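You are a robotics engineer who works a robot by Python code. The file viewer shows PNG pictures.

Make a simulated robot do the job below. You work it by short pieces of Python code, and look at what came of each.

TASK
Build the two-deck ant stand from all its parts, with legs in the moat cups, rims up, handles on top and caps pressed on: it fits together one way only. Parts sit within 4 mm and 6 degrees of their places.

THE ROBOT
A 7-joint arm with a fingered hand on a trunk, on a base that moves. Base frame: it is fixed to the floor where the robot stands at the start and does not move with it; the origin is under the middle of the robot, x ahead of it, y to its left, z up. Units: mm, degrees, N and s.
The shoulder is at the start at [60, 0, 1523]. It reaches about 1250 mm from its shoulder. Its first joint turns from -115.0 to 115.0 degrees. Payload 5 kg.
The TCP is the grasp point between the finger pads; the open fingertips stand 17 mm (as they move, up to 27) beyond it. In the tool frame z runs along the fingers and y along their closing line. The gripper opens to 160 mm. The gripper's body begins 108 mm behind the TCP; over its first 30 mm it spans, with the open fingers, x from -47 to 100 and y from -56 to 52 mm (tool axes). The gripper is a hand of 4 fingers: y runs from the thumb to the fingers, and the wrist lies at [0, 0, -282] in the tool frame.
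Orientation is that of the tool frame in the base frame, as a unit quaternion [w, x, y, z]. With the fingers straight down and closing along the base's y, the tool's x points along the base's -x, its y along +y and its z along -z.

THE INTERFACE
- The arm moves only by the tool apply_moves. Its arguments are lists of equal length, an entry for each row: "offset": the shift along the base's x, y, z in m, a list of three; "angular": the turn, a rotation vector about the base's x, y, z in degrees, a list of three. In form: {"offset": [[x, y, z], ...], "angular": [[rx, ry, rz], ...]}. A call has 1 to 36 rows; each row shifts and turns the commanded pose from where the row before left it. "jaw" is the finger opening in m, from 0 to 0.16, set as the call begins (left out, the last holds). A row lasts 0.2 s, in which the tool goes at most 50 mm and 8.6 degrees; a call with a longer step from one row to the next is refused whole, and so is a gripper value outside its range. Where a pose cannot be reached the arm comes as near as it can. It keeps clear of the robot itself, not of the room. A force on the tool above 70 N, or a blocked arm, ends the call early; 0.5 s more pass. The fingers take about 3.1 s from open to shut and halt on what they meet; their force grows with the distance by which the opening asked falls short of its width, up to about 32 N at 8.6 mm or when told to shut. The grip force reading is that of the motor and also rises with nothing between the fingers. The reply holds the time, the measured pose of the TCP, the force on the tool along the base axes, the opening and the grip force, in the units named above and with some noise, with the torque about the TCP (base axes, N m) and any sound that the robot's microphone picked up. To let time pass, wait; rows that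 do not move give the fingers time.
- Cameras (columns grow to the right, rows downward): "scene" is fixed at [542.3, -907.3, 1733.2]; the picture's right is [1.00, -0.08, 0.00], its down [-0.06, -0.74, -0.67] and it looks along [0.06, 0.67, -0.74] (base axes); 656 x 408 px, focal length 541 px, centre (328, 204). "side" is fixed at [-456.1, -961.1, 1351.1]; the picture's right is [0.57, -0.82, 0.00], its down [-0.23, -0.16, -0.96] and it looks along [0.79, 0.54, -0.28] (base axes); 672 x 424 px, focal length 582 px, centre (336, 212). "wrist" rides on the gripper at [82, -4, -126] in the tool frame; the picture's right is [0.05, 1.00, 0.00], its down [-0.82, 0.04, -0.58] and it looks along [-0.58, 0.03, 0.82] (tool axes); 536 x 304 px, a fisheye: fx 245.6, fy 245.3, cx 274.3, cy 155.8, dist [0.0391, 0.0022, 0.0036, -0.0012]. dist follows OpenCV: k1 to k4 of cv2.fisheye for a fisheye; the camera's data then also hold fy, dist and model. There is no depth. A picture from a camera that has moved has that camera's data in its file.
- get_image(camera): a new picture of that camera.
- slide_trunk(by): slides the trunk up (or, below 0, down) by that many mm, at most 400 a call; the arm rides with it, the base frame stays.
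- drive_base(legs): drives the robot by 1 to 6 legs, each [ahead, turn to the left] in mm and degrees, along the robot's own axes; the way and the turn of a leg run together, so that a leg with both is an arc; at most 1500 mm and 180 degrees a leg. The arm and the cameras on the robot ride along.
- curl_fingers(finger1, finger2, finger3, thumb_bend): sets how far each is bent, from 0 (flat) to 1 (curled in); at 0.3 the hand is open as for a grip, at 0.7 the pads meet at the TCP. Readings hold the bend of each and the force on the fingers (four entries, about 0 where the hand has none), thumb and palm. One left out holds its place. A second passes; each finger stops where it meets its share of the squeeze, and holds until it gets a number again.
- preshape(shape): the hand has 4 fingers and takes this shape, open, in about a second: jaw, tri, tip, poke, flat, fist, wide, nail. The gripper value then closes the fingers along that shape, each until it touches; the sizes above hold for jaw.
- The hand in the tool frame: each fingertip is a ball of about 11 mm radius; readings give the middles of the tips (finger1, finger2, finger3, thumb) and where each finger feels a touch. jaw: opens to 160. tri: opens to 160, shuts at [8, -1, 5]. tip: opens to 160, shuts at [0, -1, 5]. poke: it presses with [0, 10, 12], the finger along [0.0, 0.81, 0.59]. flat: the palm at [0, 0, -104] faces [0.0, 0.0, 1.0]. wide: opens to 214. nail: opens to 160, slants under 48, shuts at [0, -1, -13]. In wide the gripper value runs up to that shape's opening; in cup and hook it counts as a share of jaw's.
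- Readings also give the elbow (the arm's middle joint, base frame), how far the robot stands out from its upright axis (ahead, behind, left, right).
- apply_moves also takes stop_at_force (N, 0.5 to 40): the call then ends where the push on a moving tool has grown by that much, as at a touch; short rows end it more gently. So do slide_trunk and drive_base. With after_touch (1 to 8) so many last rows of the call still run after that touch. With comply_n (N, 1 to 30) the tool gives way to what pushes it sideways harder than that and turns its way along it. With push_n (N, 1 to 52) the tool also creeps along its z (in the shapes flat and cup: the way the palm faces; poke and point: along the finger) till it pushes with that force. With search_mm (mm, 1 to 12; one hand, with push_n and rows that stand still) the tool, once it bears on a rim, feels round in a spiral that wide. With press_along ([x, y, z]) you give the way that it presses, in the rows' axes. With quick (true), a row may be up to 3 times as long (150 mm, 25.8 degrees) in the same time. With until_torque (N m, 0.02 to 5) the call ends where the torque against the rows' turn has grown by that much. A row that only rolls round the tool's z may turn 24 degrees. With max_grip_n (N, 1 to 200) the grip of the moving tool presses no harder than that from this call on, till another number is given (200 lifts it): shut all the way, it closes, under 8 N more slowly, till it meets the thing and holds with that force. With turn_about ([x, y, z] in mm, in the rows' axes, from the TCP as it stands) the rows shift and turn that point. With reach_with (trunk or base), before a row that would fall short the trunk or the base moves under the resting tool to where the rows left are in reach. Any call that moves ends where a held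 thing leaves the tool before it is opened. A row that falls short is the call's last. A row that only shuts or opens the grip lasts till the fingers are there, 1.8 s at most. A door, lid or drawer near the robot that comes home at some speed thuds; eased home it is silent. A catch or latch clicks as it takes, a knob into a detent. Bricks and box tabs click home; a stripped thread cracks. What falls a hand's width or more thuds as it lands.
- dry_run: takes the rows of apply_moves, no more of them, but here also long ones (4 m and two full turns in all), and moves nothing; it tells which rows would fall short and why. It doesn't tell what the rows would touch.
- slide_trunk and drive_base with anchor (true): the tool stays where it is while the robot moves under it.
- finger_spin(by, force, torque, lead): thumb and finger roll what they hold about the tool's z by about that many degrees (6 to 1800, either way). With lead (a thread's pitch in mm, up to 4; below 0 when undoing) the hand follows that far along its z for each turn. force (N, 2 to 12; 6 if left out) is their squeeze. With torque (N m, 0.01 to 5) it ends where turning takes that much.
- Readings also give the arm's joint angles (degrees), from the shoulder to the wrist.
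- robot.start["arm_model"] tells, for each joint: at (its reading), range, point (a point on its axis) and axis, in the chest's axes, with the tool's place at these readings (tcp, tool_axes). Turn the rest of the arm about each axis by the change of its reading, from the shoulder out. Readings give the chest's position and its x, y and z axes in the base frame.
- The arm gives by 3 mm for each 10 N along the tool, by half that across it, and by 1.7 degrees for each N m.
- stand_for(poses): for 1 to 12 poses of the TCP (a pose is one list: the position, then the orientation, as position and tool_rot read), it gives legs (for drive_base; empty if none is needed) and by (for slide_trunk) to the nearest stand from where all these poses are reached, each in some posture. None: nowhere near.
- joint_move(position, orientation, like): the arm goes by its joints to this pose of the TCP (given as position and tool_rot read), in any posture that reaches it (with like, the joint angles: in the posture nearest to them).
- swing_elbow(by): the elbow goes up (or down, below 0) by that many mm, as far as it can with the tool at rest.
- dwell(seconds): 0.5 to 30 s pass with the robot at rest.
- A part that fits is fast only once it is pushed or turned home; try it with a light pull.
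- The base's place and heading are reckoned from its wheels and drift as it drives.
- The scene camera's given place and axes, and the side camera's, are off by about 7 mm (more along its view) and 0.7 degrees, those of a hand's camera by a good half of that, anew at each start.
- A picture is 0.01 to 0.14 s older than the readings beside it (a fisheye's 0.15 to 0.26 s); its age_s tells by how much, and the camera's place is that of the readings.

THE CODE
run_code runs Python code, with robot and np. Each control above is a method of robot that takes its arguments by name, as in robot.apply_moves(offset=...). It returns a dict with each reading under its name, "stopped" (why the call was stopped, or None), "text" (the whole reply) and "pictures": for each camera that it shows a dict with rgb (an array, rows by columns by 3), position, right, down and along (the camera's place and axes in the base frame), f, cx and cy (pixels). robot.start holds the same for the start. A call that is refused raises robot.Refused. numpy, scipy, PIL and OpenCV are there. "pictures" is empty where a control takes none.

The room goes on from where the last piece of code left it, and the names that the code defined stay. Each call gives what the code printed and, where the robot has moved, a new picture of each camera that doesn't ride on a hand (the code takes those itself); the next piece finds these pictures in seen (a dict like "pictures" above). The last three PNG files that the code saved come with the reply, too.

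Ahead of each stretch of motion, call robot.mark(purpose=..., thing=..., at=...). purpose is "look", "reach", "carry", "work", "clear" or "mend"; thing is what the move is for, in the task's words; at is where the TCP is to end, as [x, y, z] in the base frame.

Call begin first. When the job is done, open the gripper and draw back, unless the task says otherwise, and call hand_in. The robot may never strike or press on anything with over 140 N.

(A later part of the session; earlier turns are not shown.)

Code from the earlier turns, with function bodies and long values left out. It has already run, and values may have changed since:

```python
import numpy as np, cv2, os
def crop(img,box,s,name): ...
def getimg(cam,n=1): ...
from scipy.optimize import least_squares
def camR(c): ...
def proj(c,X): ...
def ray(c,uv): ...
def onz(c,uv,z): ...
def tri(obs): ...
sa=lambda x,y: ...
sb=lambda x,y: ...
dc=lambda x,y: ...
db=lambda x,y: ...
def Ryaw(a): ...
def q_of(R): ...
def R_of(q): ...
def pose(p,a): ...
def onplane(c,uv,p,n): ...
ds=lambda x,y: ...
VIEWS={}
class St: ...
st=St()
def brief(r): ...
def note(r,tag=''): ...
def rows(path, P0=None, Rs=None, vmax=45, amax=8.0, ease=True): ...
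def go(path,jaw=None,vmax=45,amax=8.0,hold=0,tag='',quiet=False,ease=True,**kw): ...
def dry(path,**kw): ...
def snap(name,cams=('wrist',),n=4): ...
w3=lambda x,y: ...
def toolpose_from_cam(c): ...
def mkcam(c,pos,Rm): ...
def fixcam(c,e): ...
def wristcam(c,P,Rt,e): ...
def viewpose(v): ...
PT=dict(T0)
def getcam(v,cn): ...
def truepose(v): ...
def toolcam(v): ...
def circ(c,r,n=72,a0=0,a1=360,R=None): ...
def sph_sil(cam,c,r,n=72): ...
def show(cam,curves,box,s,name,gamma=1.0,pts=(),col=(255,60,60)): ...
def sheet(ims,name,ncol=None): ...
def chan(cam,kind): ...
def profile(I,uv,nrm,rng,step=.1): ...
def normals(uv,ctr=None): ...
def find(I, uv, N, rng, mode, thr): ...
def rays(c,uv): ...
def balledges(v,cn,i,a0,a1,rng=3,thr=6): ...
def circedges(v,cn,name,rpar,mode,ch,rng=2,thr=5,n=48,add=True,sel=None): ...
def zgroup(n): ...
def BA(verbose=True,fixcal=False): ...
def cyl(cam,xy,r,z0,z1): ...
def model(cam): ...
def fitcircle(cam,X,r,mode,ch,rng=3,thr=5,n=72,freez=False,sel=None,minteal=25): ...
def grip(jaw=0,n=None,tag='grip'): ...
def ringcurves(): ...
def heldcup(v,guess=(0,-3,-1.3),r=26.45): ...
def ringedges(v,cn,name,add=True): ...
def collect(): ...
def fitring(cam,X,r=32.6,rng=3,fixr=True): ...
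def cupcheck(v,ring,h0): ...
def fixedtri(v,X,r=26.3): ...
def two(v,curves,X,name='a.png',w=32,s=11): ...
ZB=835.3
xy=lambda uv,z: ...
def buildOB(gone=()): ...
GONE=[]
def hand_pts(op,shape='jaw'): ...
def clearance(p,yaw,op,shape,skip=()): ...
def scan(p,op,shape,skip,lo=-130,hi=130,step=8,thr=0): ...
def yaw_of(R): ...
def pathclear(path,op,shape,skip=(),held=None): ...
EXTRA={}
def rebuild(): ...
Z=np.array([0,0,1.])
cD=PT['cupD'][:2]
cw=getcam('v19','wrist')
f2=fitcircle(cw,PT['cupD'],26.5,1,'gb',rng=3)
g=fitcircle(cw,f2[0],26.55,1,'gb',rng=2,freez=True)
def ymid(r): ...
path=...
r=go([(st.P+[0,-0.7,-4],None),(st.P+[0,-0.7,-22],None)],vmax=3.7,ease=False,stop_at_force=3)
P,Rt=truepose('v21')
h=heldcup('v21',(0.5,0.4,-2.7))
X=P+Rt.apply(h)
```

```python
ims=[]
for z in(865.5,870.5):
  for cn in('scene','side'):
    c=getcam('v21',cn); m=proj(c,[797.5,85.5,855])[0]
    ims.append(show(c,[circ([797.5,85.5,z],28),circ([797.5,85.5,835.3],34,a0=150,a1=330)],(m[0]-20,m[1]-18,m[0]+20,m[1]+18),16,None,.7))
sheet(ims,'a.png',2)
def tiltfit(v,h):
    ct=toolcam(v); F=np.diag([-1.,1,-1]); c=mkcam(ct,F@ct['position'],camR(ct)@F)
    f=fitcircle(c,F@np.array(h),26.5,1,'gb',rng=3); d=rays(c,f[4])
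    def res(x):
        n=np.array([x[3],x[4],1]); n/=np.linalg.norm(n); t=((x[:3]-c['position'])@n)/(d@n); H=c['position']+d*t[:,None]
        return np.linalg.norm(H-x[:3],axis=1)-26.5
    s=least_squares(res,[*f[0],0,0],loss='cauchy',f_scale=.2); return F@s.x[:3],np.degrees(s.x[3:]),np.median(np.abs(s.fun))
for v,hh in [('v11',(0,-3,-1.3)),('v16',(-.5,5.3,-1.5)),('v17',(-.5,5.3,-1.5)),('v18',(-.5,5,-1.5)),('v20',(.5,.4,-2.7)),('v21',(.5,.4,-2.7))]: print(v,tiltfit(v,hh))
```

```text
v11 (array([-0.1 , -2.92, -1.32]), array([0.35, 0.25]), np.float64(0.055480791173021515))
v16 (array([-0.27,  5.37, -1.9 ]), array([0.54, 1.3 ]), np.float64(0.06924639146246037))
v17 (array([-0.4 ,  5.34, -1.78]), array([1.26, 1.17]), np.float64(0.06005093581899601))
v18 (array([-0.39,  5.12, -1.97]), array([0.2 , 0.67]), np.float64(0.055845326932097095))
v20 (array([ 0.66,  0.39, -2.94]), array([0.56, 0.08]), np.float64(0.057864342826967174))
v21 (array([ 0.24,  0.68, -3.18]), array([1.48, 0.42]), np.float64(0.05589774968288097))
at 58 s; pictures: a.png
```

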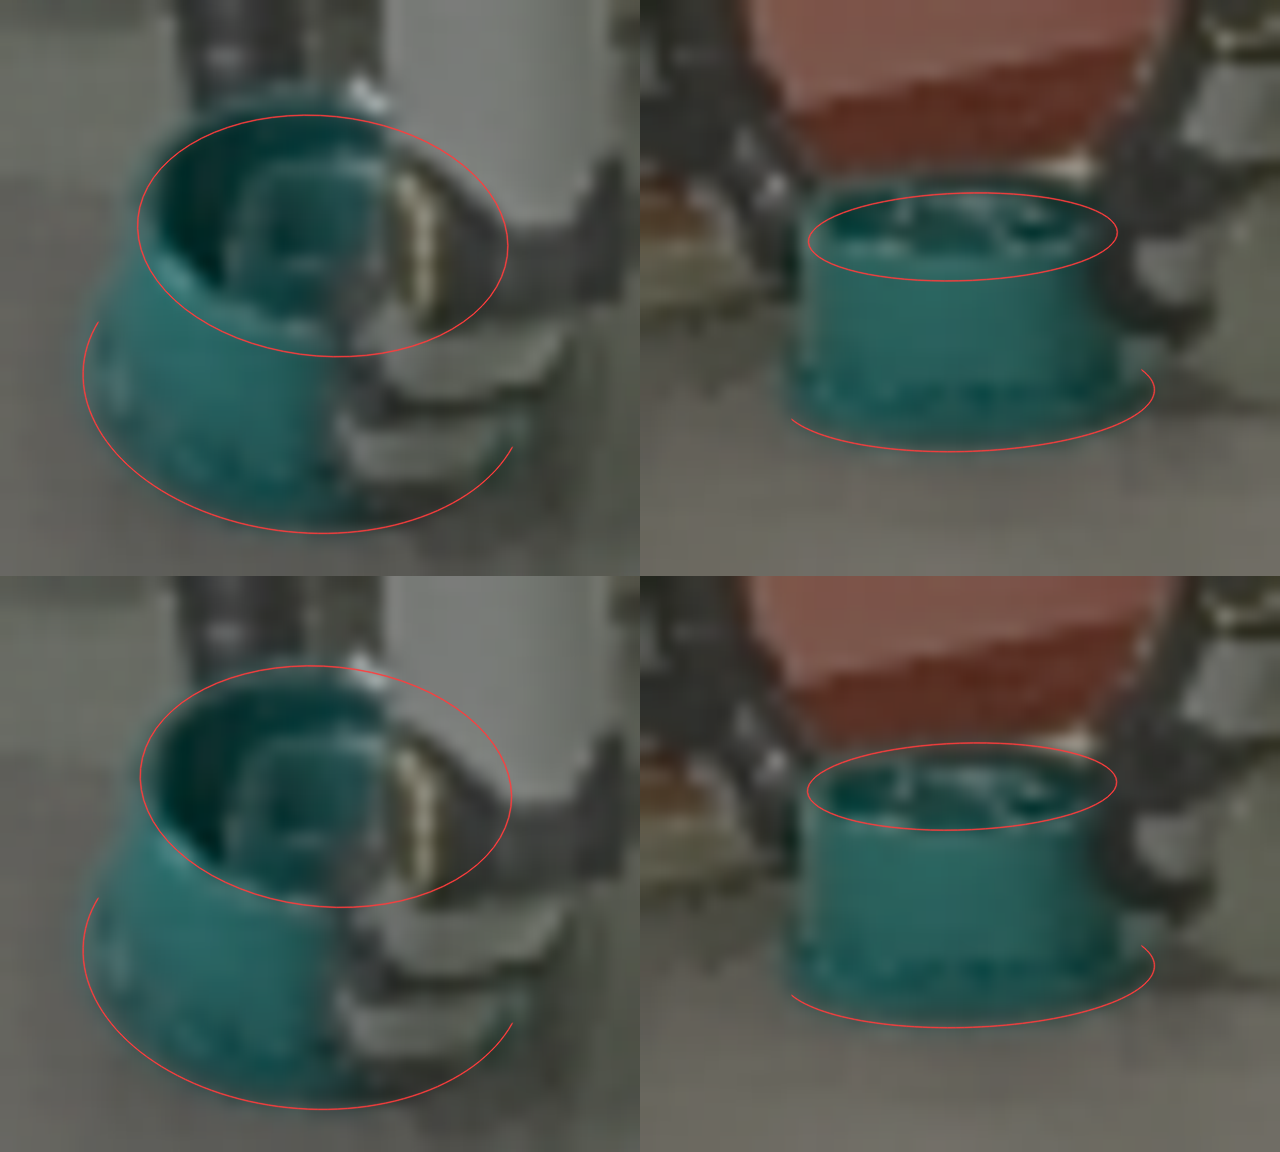

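```python
dv=np.array([.99,.14,0])
r=go([(st.P-1.0*dv,None),(st.P-1.0*dv-9*Z,None)],vmax=2,ease=False,stop_at_force=5)
snap('v22',('wrist','scene','side'))
P,Rt=truepose('v22'); h=tiltfit('v22',(.5,.4,-2.7)); print(h,P+Rt.apply(h[0]))
ims=[]
for cn in('scene','side'):
    c=getcam('v22',cn); m=proj(c,[797.5,85.5,855])[0]
    ims.append(show(c,[circ([797.5,85.5,865.5],28)],(m[0]-20,m[1]-18,m[0]+20,m[1]+18),16,None,.7))
sheet(ims,'a.png',2); show(getcam('v22','wrist'),[],(180,50,370,210),5,'b.png',.8)
```

```text
cmd [798.4  85.6 862.9] stopped: stopped in row 5: the force on the tool changed by as much as was asked; the commanded pose now lies on the row's line, as far along as the tool got | time_s: 59.6 | position: [798.4, 85.6, 862.9] | tool_rot: [-0.002, -0.068, 0.998, -0.001] | contact_force: [2.7, 1.3, 1.0] | moment: [0.02, -0.04, 0.01] | width: 54.2 | grasp_force: 13.9 | finger forces: [0.0, 13.1, 0.0, 0.0, 13.4, 0.0] | fingertips: [[29.3, 94.6, 3.9], [0.2, 36.7, 5.3], [-30.1, 98.2, 3.1], [0.5, -40.0, 3.6]] | joint angles: [26.9, 78.7, 45.1, 101.3, 94.6, -44.3, 149.9]
  >> touch: [-, [0.7, 30.4, 6.2], -, [-1.5, -29.7, 4.1]]
  >> joints allow a turn about the tool's z of: [20.0, -320.0]
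  >> stopped in row 5: the force on the tool changed by as much as was asked; the commanded pose now lies on the row's line, as far along as the tool got
(array([ 0.13,  0.58, -3.18]), array([0.38, 0.24]), np.float64(0.051291947778556946)) [798.94  85.64 866.43]
at 60 s; pictures: scene, side, a.png, b.png
```

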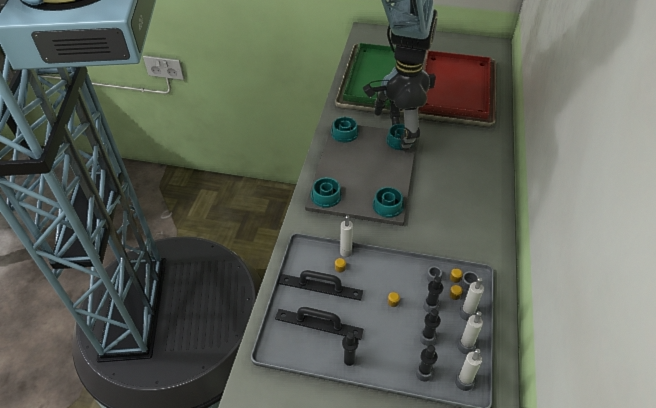

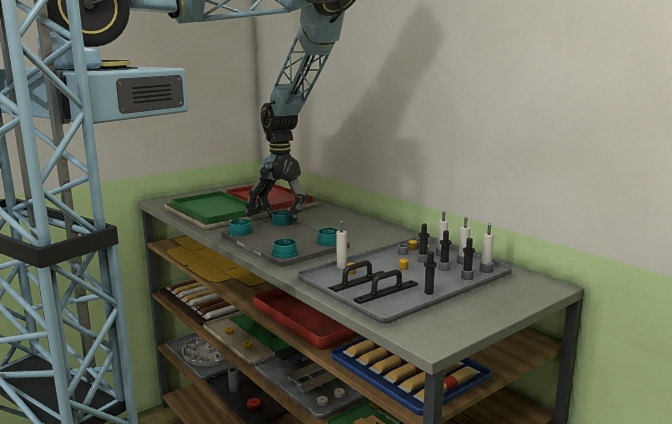

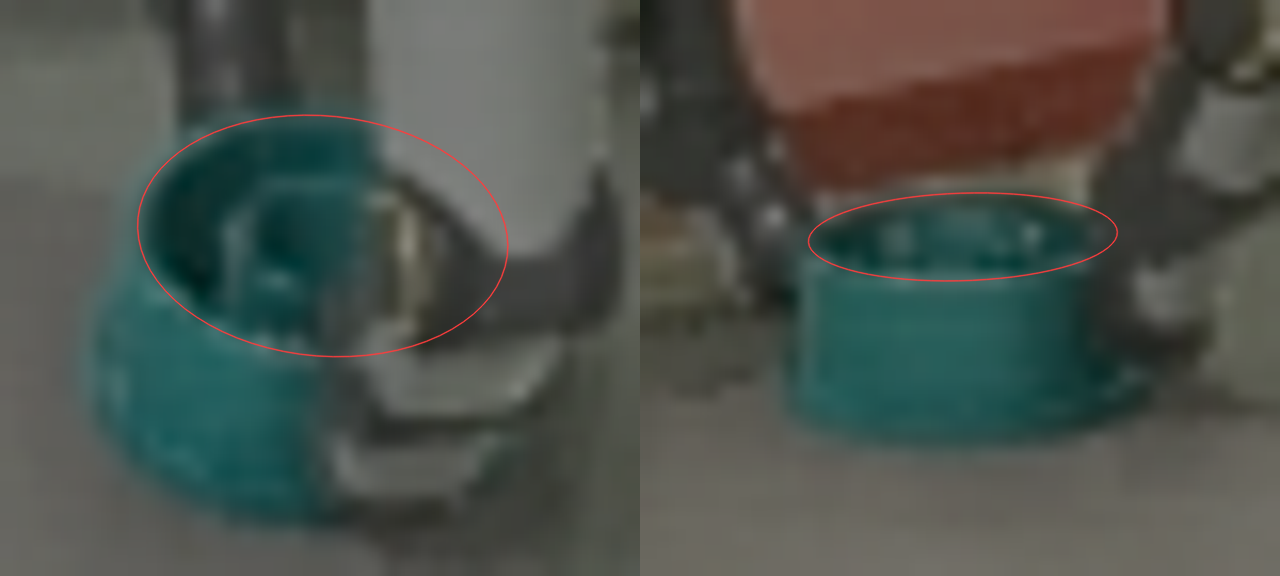

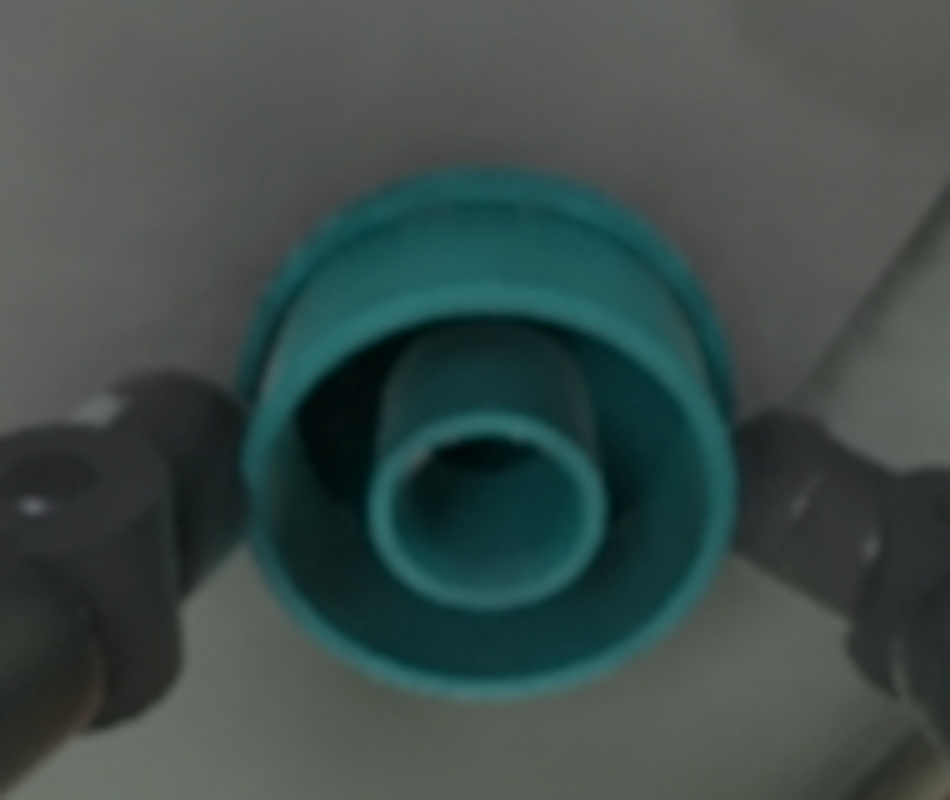

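```python
def frame(a):
    a=np.array(a,float); a/=np.linalg.norm(a); return a
def sil(cam,B,a,r,s0,s1,n=12):
    out=[]; d=cam['position']-B; d=d-a*(d@a); L=np.linalg.norm(d); d/=L; m=np.cross(a,d); k=min(r/L,.99)
    for sg in(1,-1):
        o=d*k+sg*m*np.sqrt(1-k*k); X=B+o*r+np.outer(np.linspace(s0,s1,n),a); out.append((X,np.tile(o,(n,1))))
    return out
def arc(cam,B,a,r,s,near,n=11,span=75,inward=False):
    d=cam['position']-B; d=d-a*(d@a); d/=np.linalg.norm(d); m=np.cross(a,d); t=np.radians(np.linspace(-span,span,n))+(0 if near else np.pi)
    o=np.outer(np.cos(t),d)+np.outer(np.sin(t),m); return [(B+a*s+o*r,-o if inward else o)]
def edgefit(cams,feat,x0,prior,rng=(3,1.5,1.2),thr=4,sig=.3,masks=None):
    # feat(cam,key,x) -> list of (X,outward,channel,mode)
    x=np.array(x0,float); xp=x.copy(); prior=np.array(prior,float)
    for R_ in rng:
        M=[]
        for key,c in cams.items():
            for j,(X,O,ch,mode) in enumerate(feat(c,key,x)):
                uv=proj(c,X); N=normals(uv); s=np.sign(((proj(c,X+O*.5)-uv)*N).sum(1)); N=N*s[:,None]
                q,ok,g=find(chan(c,ch),uv,N,R_*(1 if c.get('model')=='fisheye' else .7),mode,thr)
                if masks and key in masks: ok&=masks[key](q,X)
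                M.append((key,j,q,N,ok))
        def res(x,det=False):
            F={k:feat(c,k,x) for k,c in cams.items()}
            R=[(((proj(cams[k],F[k][j][0])-q)*N).sum(1))[ok]/sig for k,j,q,N,ok in M]
            if det: return R
            return np.concatenate(R+[(x-xp)/prior])
        s=least_squares(res,x,loss='cauchy',f_scale=1.,x_scale='jac'); x=s.x
    pts={k:np.concatenate([q[ok] for kk,j,q,N,ok in M if kk==k]) for k in cams}
    sd=np.sqrt(np.diag(np.linalg.inv(s.jac.T@s.jac)))*1.5
    return x,sd,pts,float(np.median(np.abs(np.concatenate(res(x,True))))*sig)
LEG=dict(r=9.,rc=13.,rs=5.5,c0=65.5,c1=70.,L=96.)
def legfeat(c,B,a,g=LEG,s0=3,bottom=True,top=True):
    F=sil(c,B,a,g['r'],s0,g['c0']-14,14)
    if bottom: F+=arc(c,B,a,g['r'],0,True)
    F+=sil(c,B,a,g['rc'],g['c0']+.5,g['c1']-.5,3)
    if top: F+=sil(c,B,a,g['rs'],g['c1']+10,g['L']-2,6)+arc(c,B,a,g['rs'],g['L'],False,7)
    return [(X,O,'gray',1) for X,O in F]
def featshow(cams,feat,x,pts,name,size=520,pad=10,gamma=.7):
    ims=[]
    for k,c in cams.items():
        F=[f[0] for f in feat(c,k,x)]; uv=proj(c,np.concatenate(F)); lo=uv.min(0)-pad; hi=uv.max(0)+pad; m=(lo+hi)/2; w=(hi-lo).max()/2
        ims.append(show(c,F,(m[0]-w,m[1]-w,m[0]+w,m[1]+w),size/(2*round(w)+1),None,gamma,pts.get(k,())))
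    sheet(ims,name,min(3,len(ims)))
cams={(v,cn):getcam(v,cn) for v,cn in [('v3','wrist'),('v6','wrist'),('v7','wrist'),('v12','wrist'),('v15','wrist'),('v22','scene'),('v22','side')]}
keys=list(cams)
def f(c,k,x):
    i=keys.index(k); off=np.r_[x[9+2*i:11+2*i],0]
    return legfeat(c,np.array(x[:3])+off,Z,dict(r=x[3],rc=x[4],rs=x[5],c0=x[6],c1=x[7],L=x[8]))
x,sd,pts,e=edgefit(cams,f,[*PT['legF'][:2],823.4,9,13,5.5,65.5,70,96]+[0]*14,[3,3,1,2,2,2,3,3,3]+[1]*14); print(x,sd,e)
featshow(cams,f,x,pts,'a.png')
```

```text
[ 614.01 -475.43  823.64    9.37   13.6     6.45   65.5    69.98   92.95    0.06    0.12   -0.24   -0.06   -0.32    0.28    1.13   -0.13    0.24   -1.49
   -0.82    0.06    0.41    0.24] [0.86 0.65 0.72 0.06 0.12 0.09 4.5  4.5  0.49 0.77 0.65 0.76 0.65 0.77 0.65 0.78 1.04 0.86 1.15 0.84 0.75 1.24 0.84] 0.12073003804242258
at 60 s; pictures: a.png
```

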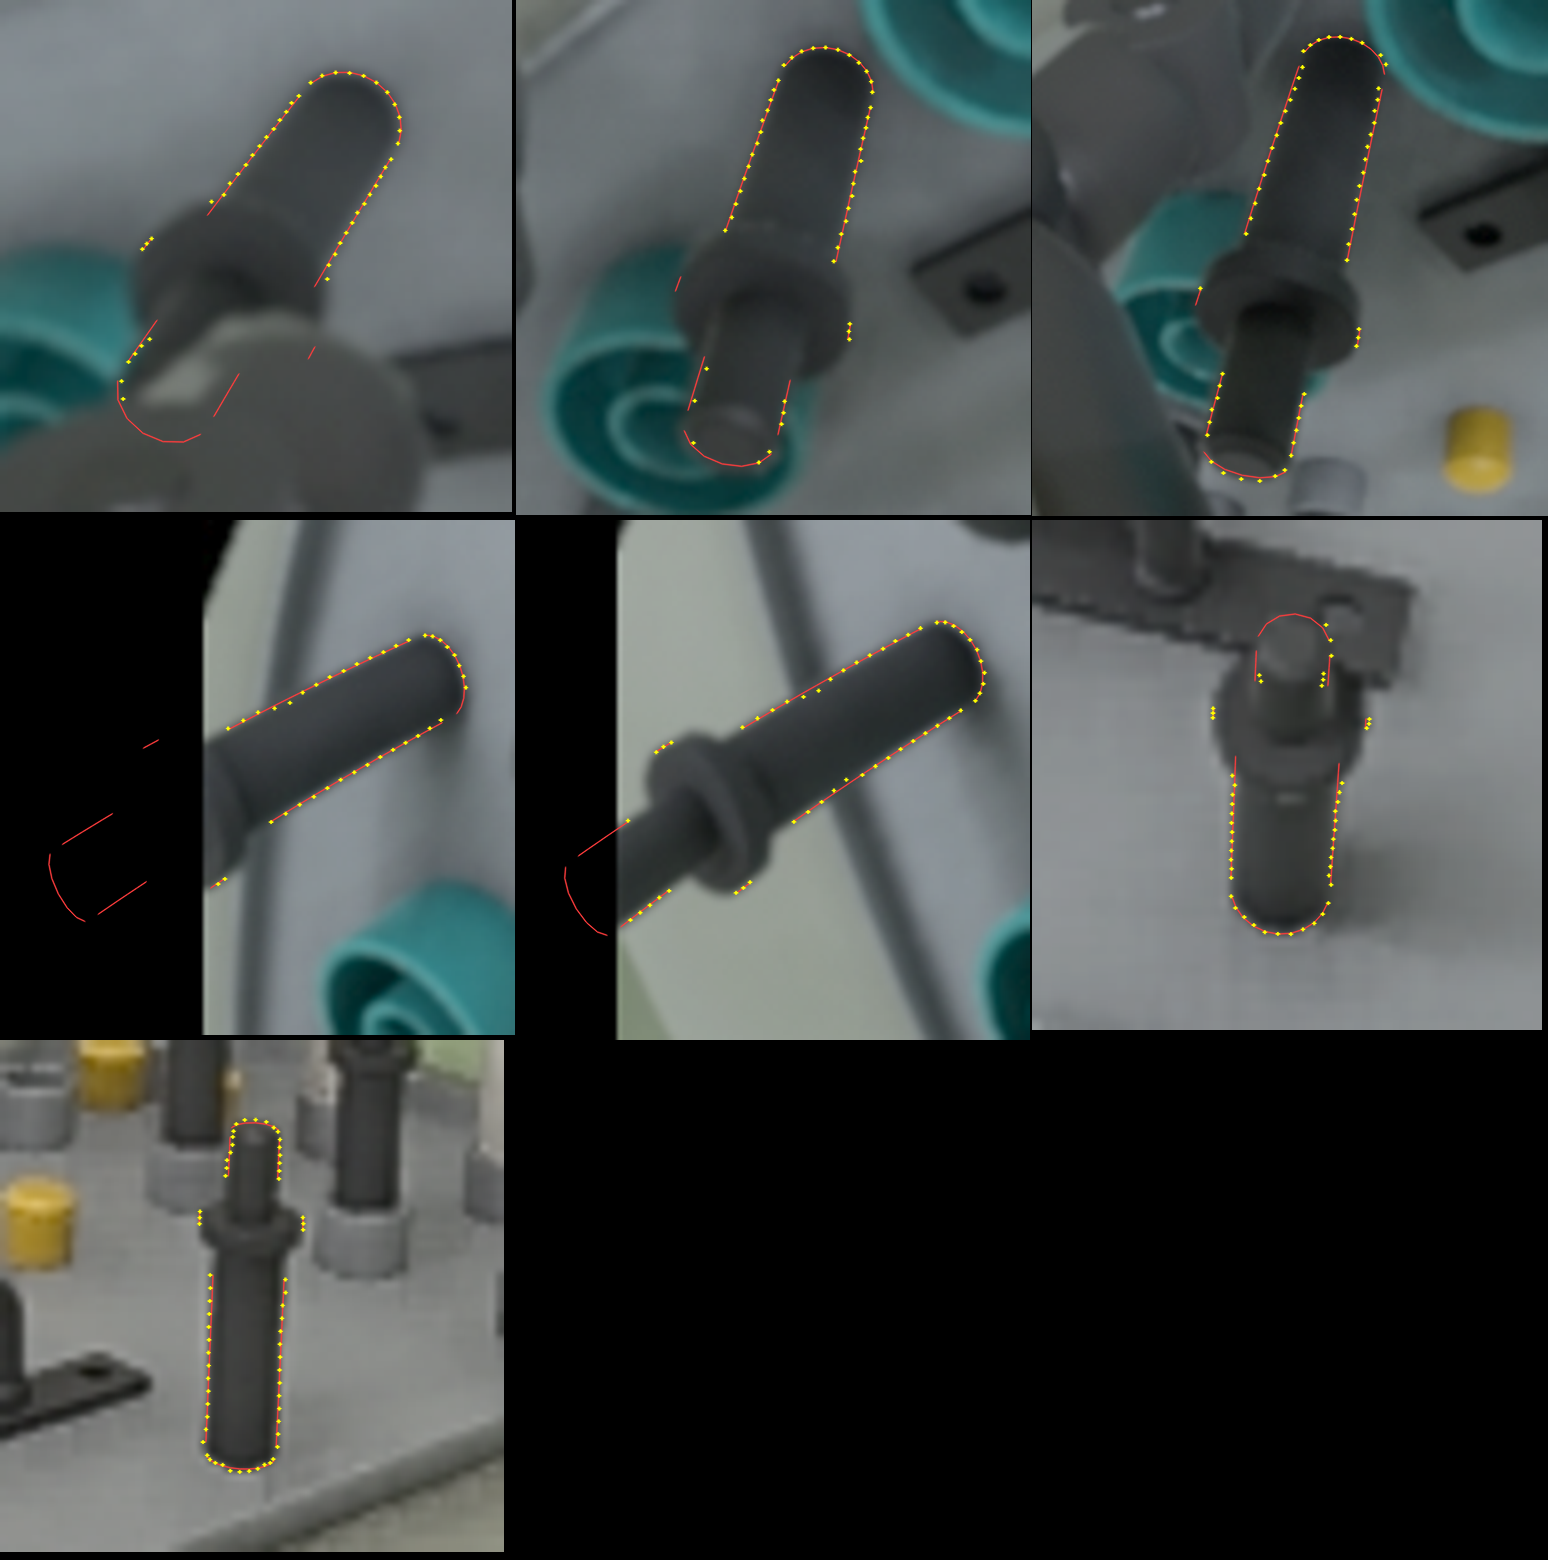

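```python
LEG=dict(r=9.4,rc=13.6,rs=6.45,c0=65.5,c1=69.7,L=93.3)
PT['legF']=np.array([613.8,-475.5,917.5]); PT['CUPFL']=np.array([797.,85.5,865.5]); EXTRA['CUPFL']=[(PT['CUPFL'][:2],29.3,ZB,865.5)]; rebuild()
YL=26
p=PT['leg1'][:2]
robot.mark(purpose='clear',thing='moat cup',at=[798,85,905])
r=grip(72)
robot.mark(purpose='reach',thing='leg',at=[float(p[0]),float(p[1]),912])
r=go([((798.4,85.6,900),None)],vmax=25,quiet=True)
path=[((797,30,945),Ryaw(12)),((783,-320,975),Ryaw(YL)),((*p,965),None),((*p,945),None)]
print(pathclear(path,72,'tip'))
r=go(path,jaw=34,hold=1)
snap('v23',('wrist','scene','side'))
def legloc(v,k,cns=('wrist',),name='a.png',s0=24,bottom=False):
    cams={(v,cn):getcam(v,cn) for cn in cns}
    def f(c,key,x): return legfeat(c,np.array(x[:3]),frame([x[3],x[4],1]),s0=s0,bottom=bottom)
    x,sd,pts,e=edgefit(cams,f,[*PT[k][:2],823.5,0,0],[3,3,.7,.01,.01]); a=frame([x[3],x[4],1])
    top=x[:3]+a*83; print(k,'stud at',top,'tilt',np.degrees(x[3:]),'sd',sd[:3],e,'prior',PT[k]); featshow(cams,f,x,pts,name,size=700); return top
top=legloc('v23','leg1'); print(truepose('v23')[0])
PT['CUPFL']=fixedtri('v23',[797,85.5,865.5]); print(PT['CUPFL'])
show(getcam('v23','wrist'),[],(0,0,536,304),3,'b.png',.8)
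```

```text
stopped: None | time_s: 61.3 | position: [796.7, 86.3, 863.6] | tool_rot: [-0.002, -0.068, 0.998, -0.001] | contact_force: [0.9, 0.0, -0.3] | moment: [-0.03, -0.02, 0.01] | width: 71.6 | grasp_force: 0.0 | finger forces: [0.0, 0.0, 0.0, 0.1, 0.0, 0.0] | fingertips: [[30.3, 125.5, -14.7], [0.2, 46.5, 5.7], [-29.6, 121.4, -10.6], [-0.5, -49.5, 3.8]] | joint angles: [26.9, 78.7, 45.0, 101.3, 94.7, -44.3, 149.9]
  >> mean force: [0.8, -0.02, 0.55]
  >> joints allow a turn about the tool's z of: [20.0, -320.0]
(25.1, 'CUPFL', array([798.,  76., 907.]))
cmd [ 780.31 -376.38  945.  ] stopped: None | time_s: 65.3 | position: [779.0, -375.5, 944.6] | tool_rot: [-0.001, -0.226, 0.974, 0.002] | contact_force: [0.4, 0.9, -0.2] | moment: [-0.03, -0.01, 0.04] | width: 33.3 | grasp_force: 0.2 | finger forces: [0.0, 0.0, 0.1, 0.0, 0.1, 0.0] | fingertips: [[29.6, 122.2, -12.2], [0.2, 26.9, 7.1], [-29.9, 121.8, -12.8], [0.8, -28.5, 3.4]] | joint angles: [64.9, 74.6, 49.2, 91.9, 108.7, -50.5, 78.3]
  >> joints allow a turn about the tool's z of: [120.0, -250.0]
leg1 stud at [ 777.62 -378.51  912.75] tilt [0.16 0.1 ] sd [1.13 0.73 1.67] 0.18979599722562426 prior [ 780.31 -376.38  917.77]
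[ 779.09 -375.65  944.41]
[801.29  88.75 864.17]
at 65 s; pictures: scene, side, a.png, b.png
```

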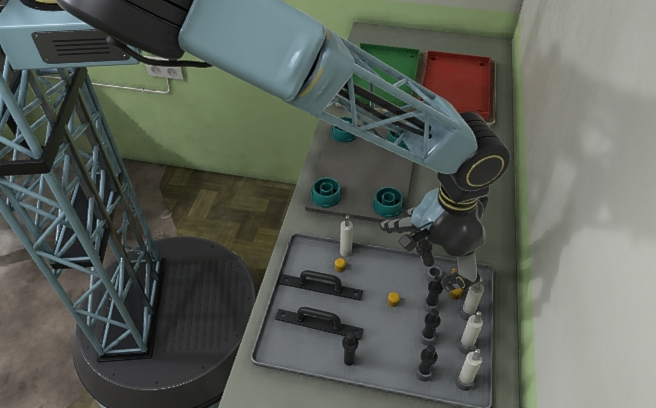

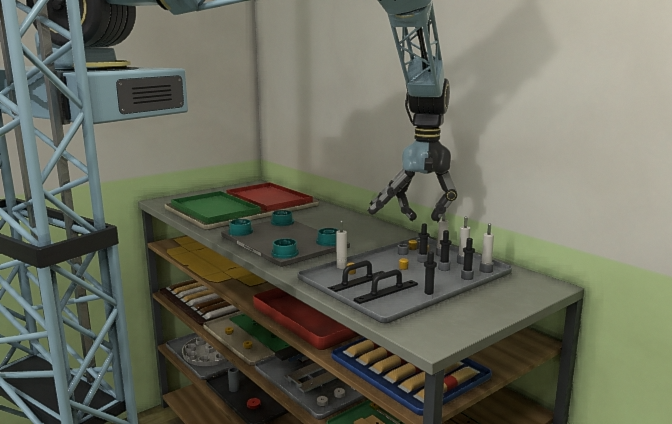

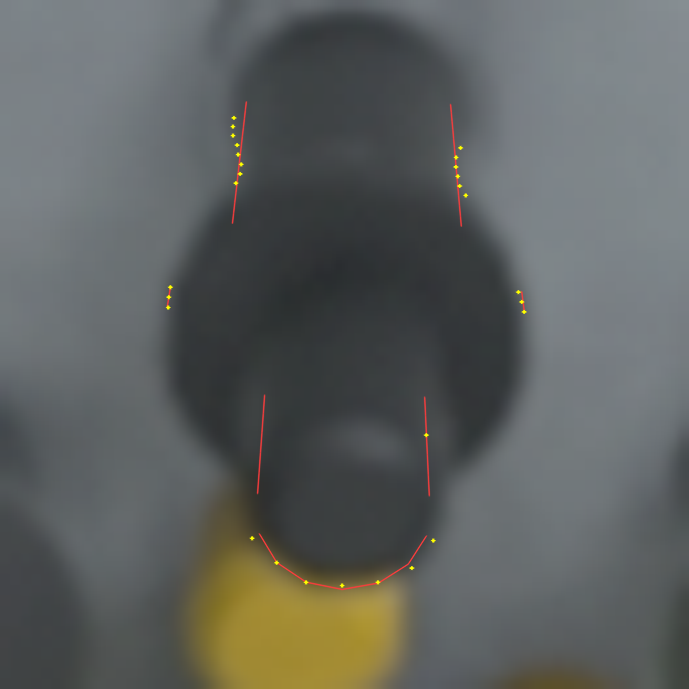

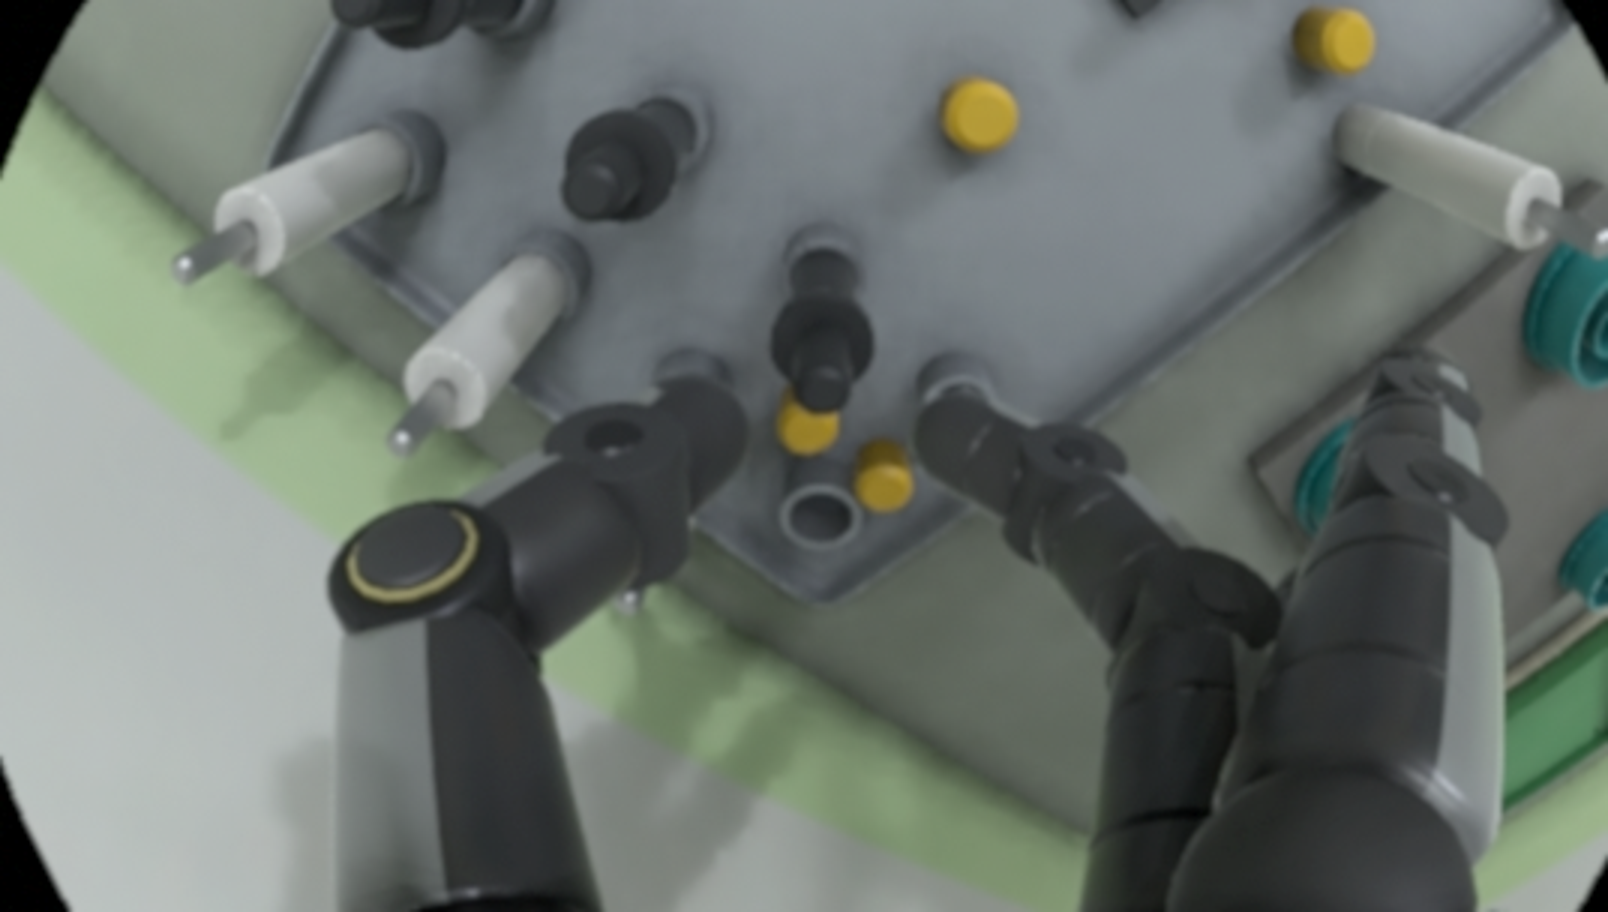

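```python
PT['CUPFL']=np.array([797.,85.5,865.5])
def legfeat(c,B,a,g=None,s0=3,bottom=True,top=True,db=0.,s1=None):
    g=g or LEG
    d=c['position']-B; el=np.arctan2(d@a-g['c0'],np.linalg.norm(d-a*(d@a))); hid=min(np.tan(el)*np.sqrt(g['rc']**2-g['r']**2)+3,45)
    F=sil(c,B,a,g['r']+db,s0,s1 or g['c0']-(26 if c.get('model')=='fisheye' else 12),12)
    if bottom: F+=arc(c,B,a,g['r']+db,0,True)
    if top:
        F+=sil(c,B,a,g['rc']+db,g['c0']+.5,g['c1']-.5,3)
        for X,O in arc(c,B,a,g['rc']+db,g['c0'],True,13,85): F+=[(X[:3],O[:3]),(X[-3:],O[-3:])]
        for X,O in arc(c,B,a,g['rc']+db,g['c1'],False,13,85): F+=[(X[:4],O[:4]),(X[-4:],O[-4:])]
        F+=sil(c,B,a,g['rs']+db,g['L']-(5 if c.get('model')=='fisheye' else 13),g['L']-2,4)+arc(c,B,a,g['rs']+db,g['L'],False,7)
    return [(X,O,'gray',1) for X,O in F]
def legloc(v,k,cns=('wrist',),name='a.png',s0=26,bottom=False,z=823.5):
    cams={(v,cn):getcam(v,cn) for cn in cns}
    def f(c,key,x): return legfeat(c,np.array([x[0],x[1],z]),Z,s0=s0,bottom=bottom,db=x[2])
    x,sd,pts,e=edgefit(cams,f,[*PT[k][:2],0],[3,3,.5]); print(k,cns,x,'sd',sd,round(e,2),'prior',PT[k][:2]); 
    if name: featshow(cams,f,x,pts,name,size=600)
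    return x[:2]
a=legloc('v23','leg1'); b=legloc('v22','leg1',('scene','side'),'b.png')
for k in('leg2','leg3'): legloc('v22',k,('scene','side'),None); legloc('v19',k,name=None)
```

```text
leg1 ('wrist',) [ 781.33 -376.45    0.09] sd [0.17 0.12 0.08] 0.12 prior [ 780.31 -376.38]
leg1 ('scene', 'side') [ 779.83 -378.35   -0.01] sd [0.22 0.28 0.12] 0.14 prior [ 780.31 -376.38]
leg2 ('scene', 'side') [ 760.51 -444.03   -0.  ] sd [0.23 0.24 0.12] 0.14 prior [ 759.47 -443.69]
leg2 ('wrist',) [ 761.25 -443.68    0.06] sd [0.38 0.08 0.08] 0.19 prior [ 759.47 -443.69]
leg3 ('scene', 'side') [ 740.91 -510.05    0.05] sd [0.22 0.24 0.13] 0.15 prior [ 740.04 -509.43]
leg3 ('wrist',) [ 741.57 -510.06    0.14] sd [0.36 0.19 0.08] 0.2 prior [ 740.04 -509.43]
at 65 s; pictures: a.png, b.png
```

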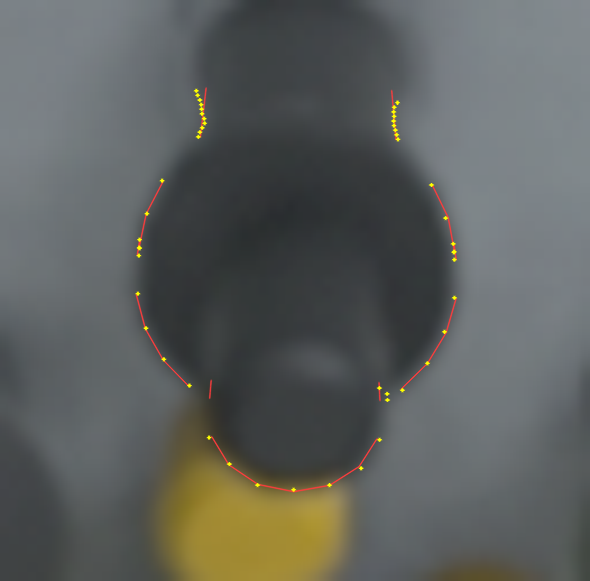

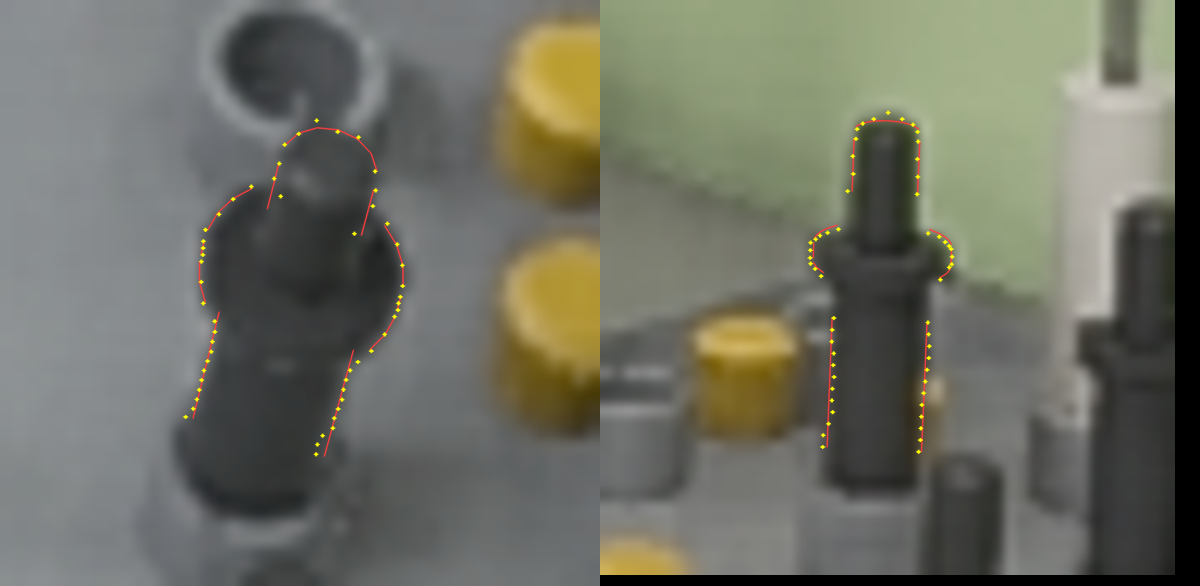

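```python
r=go([((781.8,-377.1,912.5),None)],vmax=18)
r=grip(0,14)
snap('v24',('wrist','scene','side'))
show(getcam('v24','wrist'),[],(160,50,390,220),6,'a.png',.7)
two('v24',[],[780,-377,880],'b.png',w=40,s=9)
```

```text
cmd [ 781.8 -377.1  912.5] stopped: None | time_s: 66.1 | position: [780.5, -376.5, 912.3] | tool_rot: [-0.001, -0.226, 0.974, 0.002] | contact_force: [-1.0, -0.2, -0.1] | moment: [-0.04, 0.01, -0.01] | width: 33.3 | grasp_force: 0.0 | finger forces: [0.0, 0.1, 0.0, 0.1, 0.1, 0.0] | fingertips: [[29.6, 122.2, -12.2], [0.2, 26.9, 7.1], [-29.9, 121.8, -12.8], [0.8, -28.5, 3.4]] | joint angles: [64.1, 77.4, 48.1, 90.1, 106.9, -49.5, 78.7]
  >> joints allow a turn about the tool's z of: [120.0, -250.0]
stopped: None | time_s: 67.6 | position: [780.4, -376.9, 912.0] | tool_rot: [-0.001, -0.226, 0.974, 0.002] | contact_force: [0.0, 0.2, -0.2] | moment: [0.0, 0.0, 0.0] | width: 9.7 | grasp_force: 13.8 | finger forces: [0.1, 12.5, 0.0, 0.0, 10.9, 0.1] | fingertips: [[30.2, 117.9, -9.1], [-0.3, 13.6, 5.8], [-29.8, 116.3, -7.5], [-0.3, -19.4, 3.5]] | joint angles: [64.1, 77.4, 48.1, 90.1, 106.8, -49.4, 78.7]
  >> mean force: [0.22, 0.05, 0.08]
  >> touch: [-, [1.2, 6.0, 7.2], -, [-0.1, -9.4, 3.5]]
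  >> joints allow a turn about the tool's z of: [120.0, -250.0]
at 68 s; pictures: scene, side, a.png, b.png
```

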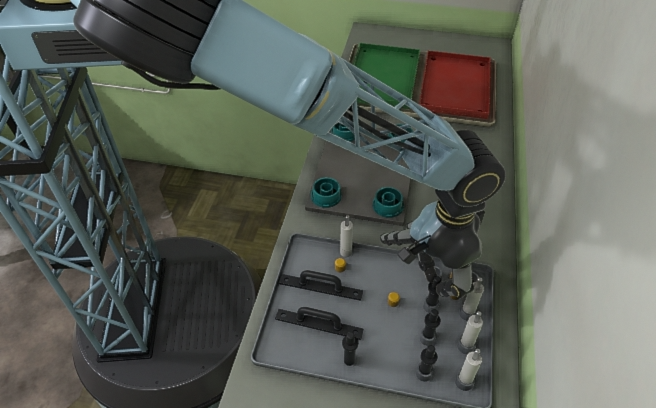

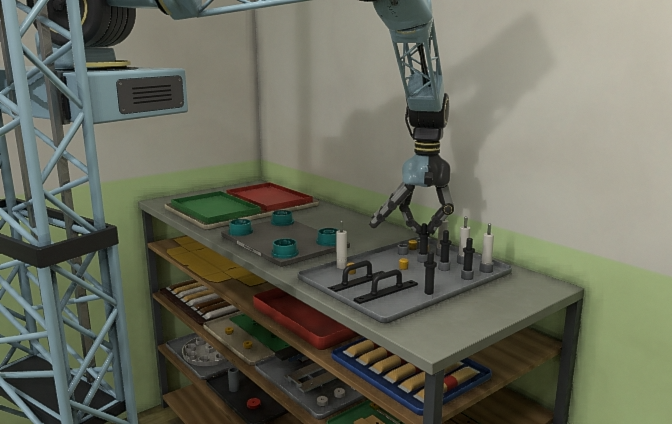

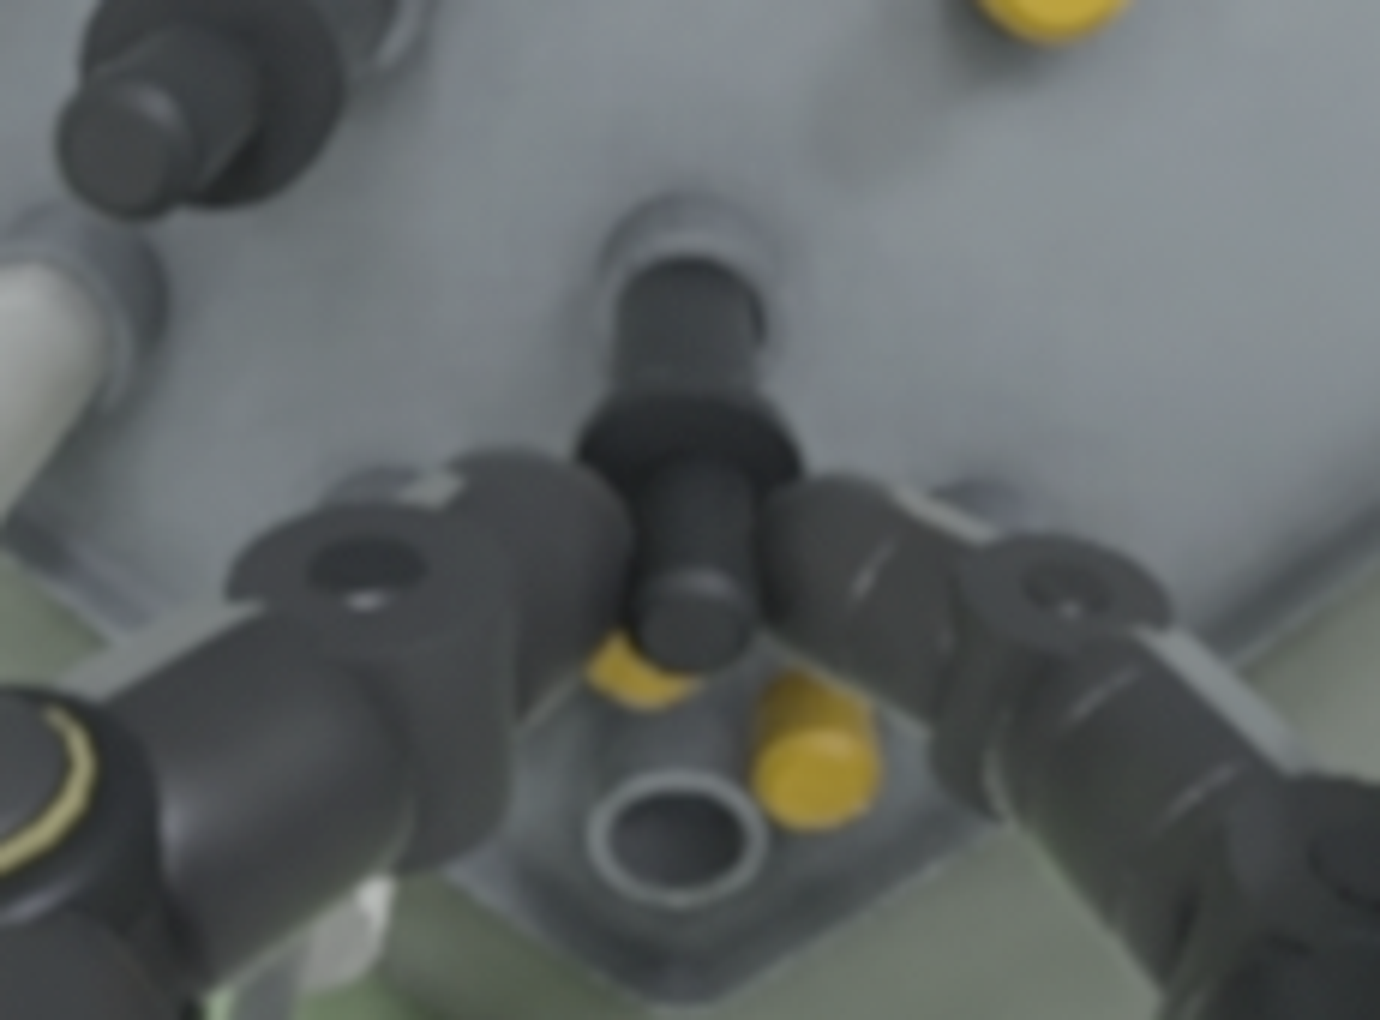

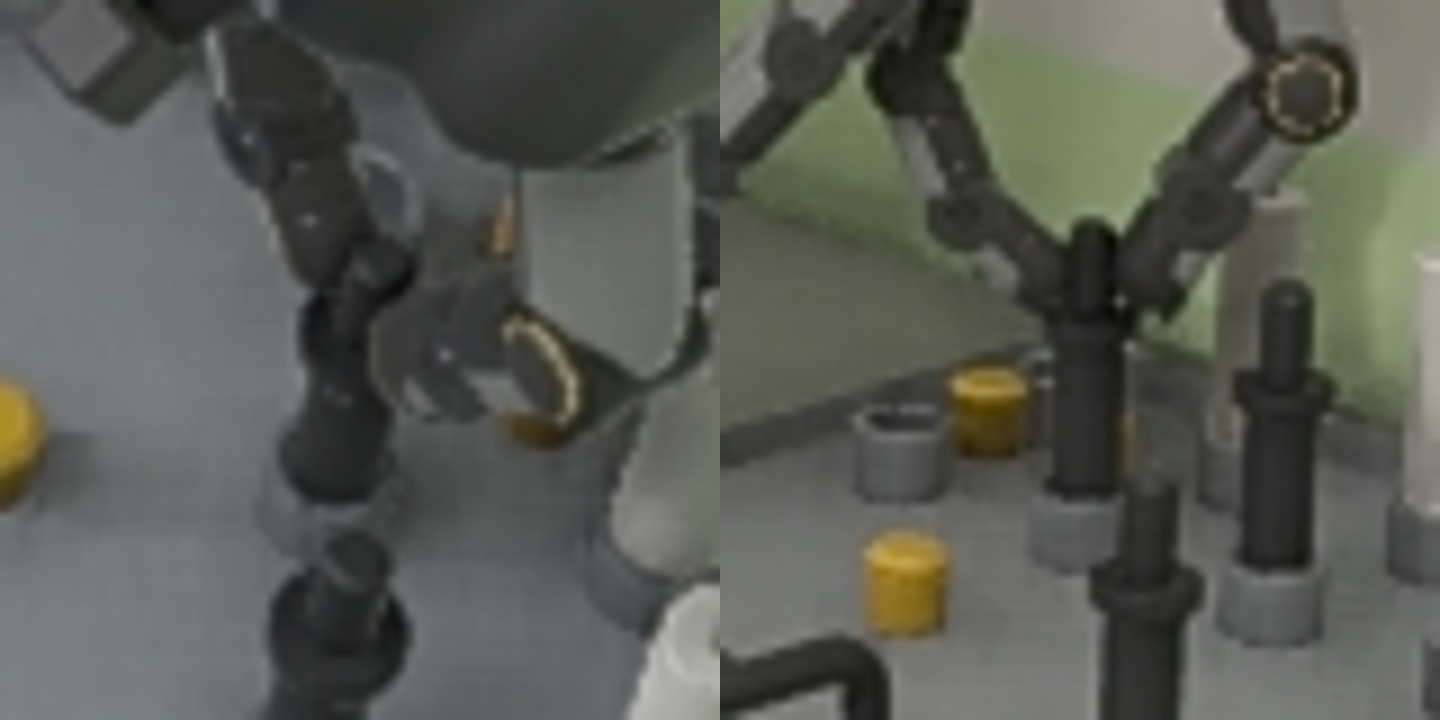

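```python
_chan=chan
def chan(cam,kind):
    if kind=='lt': return _chan(cam,'gray')+1.2*_chan(cam,'teal')
    if kind=='lr': return _chan(cam,'gray')+1.0*_chan(cam,'red')
    if kind=='G': return cam['f32'][...,1]
    if kind=='B': return cam['f32'][...,2]
    return _chan(cam,kind)
GONE.append('leg1'); rebuild()
p=st.P[:2].copy(); t=PT['CUPFL'][:2]-Ryaw(YL).apply([0,ymid(r),0])[:2]
path=[((*p,945),None),((p[0]+1,p[1]+8,975),None),((p[0]+3,p[1]+50,992),None),((t[0],t[1]-40,992),None),((*t,982),None),((*t,966),None)]
print(pathclear(path,13,'tip',held=(10,89),skip=['hL1']))
robot.mark(purpose='carry',thing='leg',at=[float(t[0]),float(t[1]),927])
r=go([path[0]],vmax=16,quiet=True) if False else None
r=go(path,hold=1,vmax=42)
snap('v25',('wrist','scene','side'))
def heldleg(v,cns=('wrist','scene','side'),dz=88.5,name='a.png',size=520):
    P,Rt=truepose(v); cams={(v,cn):getcam(v,cn) for cn in cns}; ym=ymid(VIEWS[v]['wrist']['read'])
    B0=P+Rt.apply([0,ym,dz])
    def f(c,key,x):
        w=key[1]=='wrist'; B=np.array(x[:3])+(x[5:8] if w else 0); a=frame([x[3],x[4],1])
        F=legfeat(c,B,a,s0=2,top=False,db=x[8] if w else x[9],s1=None if w else 55)
        if w:
            F+=[(X,O,'gray',1) for X,O in arc(c,B,a,LEG['rs']+x[8],LEG['L'],False,7,50)]
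            for X,O in arc(c,B,a,LEG['rc']+x[8],LEG['c0'],True,13,85): F+=[(X[:3],O[:3],'gray',1),(X[-3:],O[-3:],'gray',1)]
        return [(X,O,'lt',1) for X,O,_,_ in F]
    x,sd,pts,e=edgefit(cams,f,[*B0,0,0,0,0,0,0,0],[4,4,3,.05,.05,1.5,1.5,1.5,.2,.2],rng=(4,2,1.2))
    print('bottom (fixed)',x[:3],'sd',sd[:3],'tilt',np.degrees(x[3:5]),np.degrees(sd[3:5]),'hand-frame offset',x[5:8],'in tool',Rt.inv().apply(x[:3]+x[5:8]-P),round(e,2))
    if name: featshow(cams,f,x,pts,name,size=size)
    return x
x=heldleg('v25')
cw=getcam('v25','wrist'); print('cup by hand',fitcircle(cw,PT['CUPFL'],26.45,1,'gb',rng=3)[:4],'by fixed',fixedtri('v25',PT['CUPFL']))
show(cw,[],(200,40,350,180),7,'b.png',.7)
```

```text
(11.5, 'held-CUPFL', array([796.,  87., 966.]))
cmd [796.43  86.67 966.  ] stopped: None | time_s: 71.2 | position: [795.0, 86.6, 966.8] | tool_rot: [0.0, -0.225, 0.974, -0.002] | contact_force: [-0.7, 0.2, 0.1] | moment: [0.0, -0.03, 0.01] | width: 9.6 | grasp_force: 14.4 | finger forces: [0.1, 12.2, 0.0, 0.0, 12.3, 0.0] | fingertips: [[29.9, 95.1, 5.1], [-0.3, 13.6, 5.8], [-29.8, 104.1, 1.4], [-0.3, -19.4, 3.5]] | joint angles: [30.6, 70.7, 51.4, 107.0, 100.9, -48.8, 129.5]
  >> touch: [-, [0.9, 5.1, 5.4], -, [0.0, -8.4, 4.3]]
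  >> joints allow a turn about the tool's z of: [80.0, -300.0]
bottom (fixed) [795.62  83.36 879.44] sd [0.51 0.81 0.88] tilt [-0.64  0.46] [0.52 0.4 ] hand-frame offset [-0.88  1.57  0.25] in tool [ 1.56 -1.74 86.85] 0.14
cup by hand (array([798.99,  87.55, 865.5 ]), np.float64(26.55), 59, 0.09) by fixed [797.02  85.54 866.21]
at 71 s; pictures: scene, side, a.png, b.png
```

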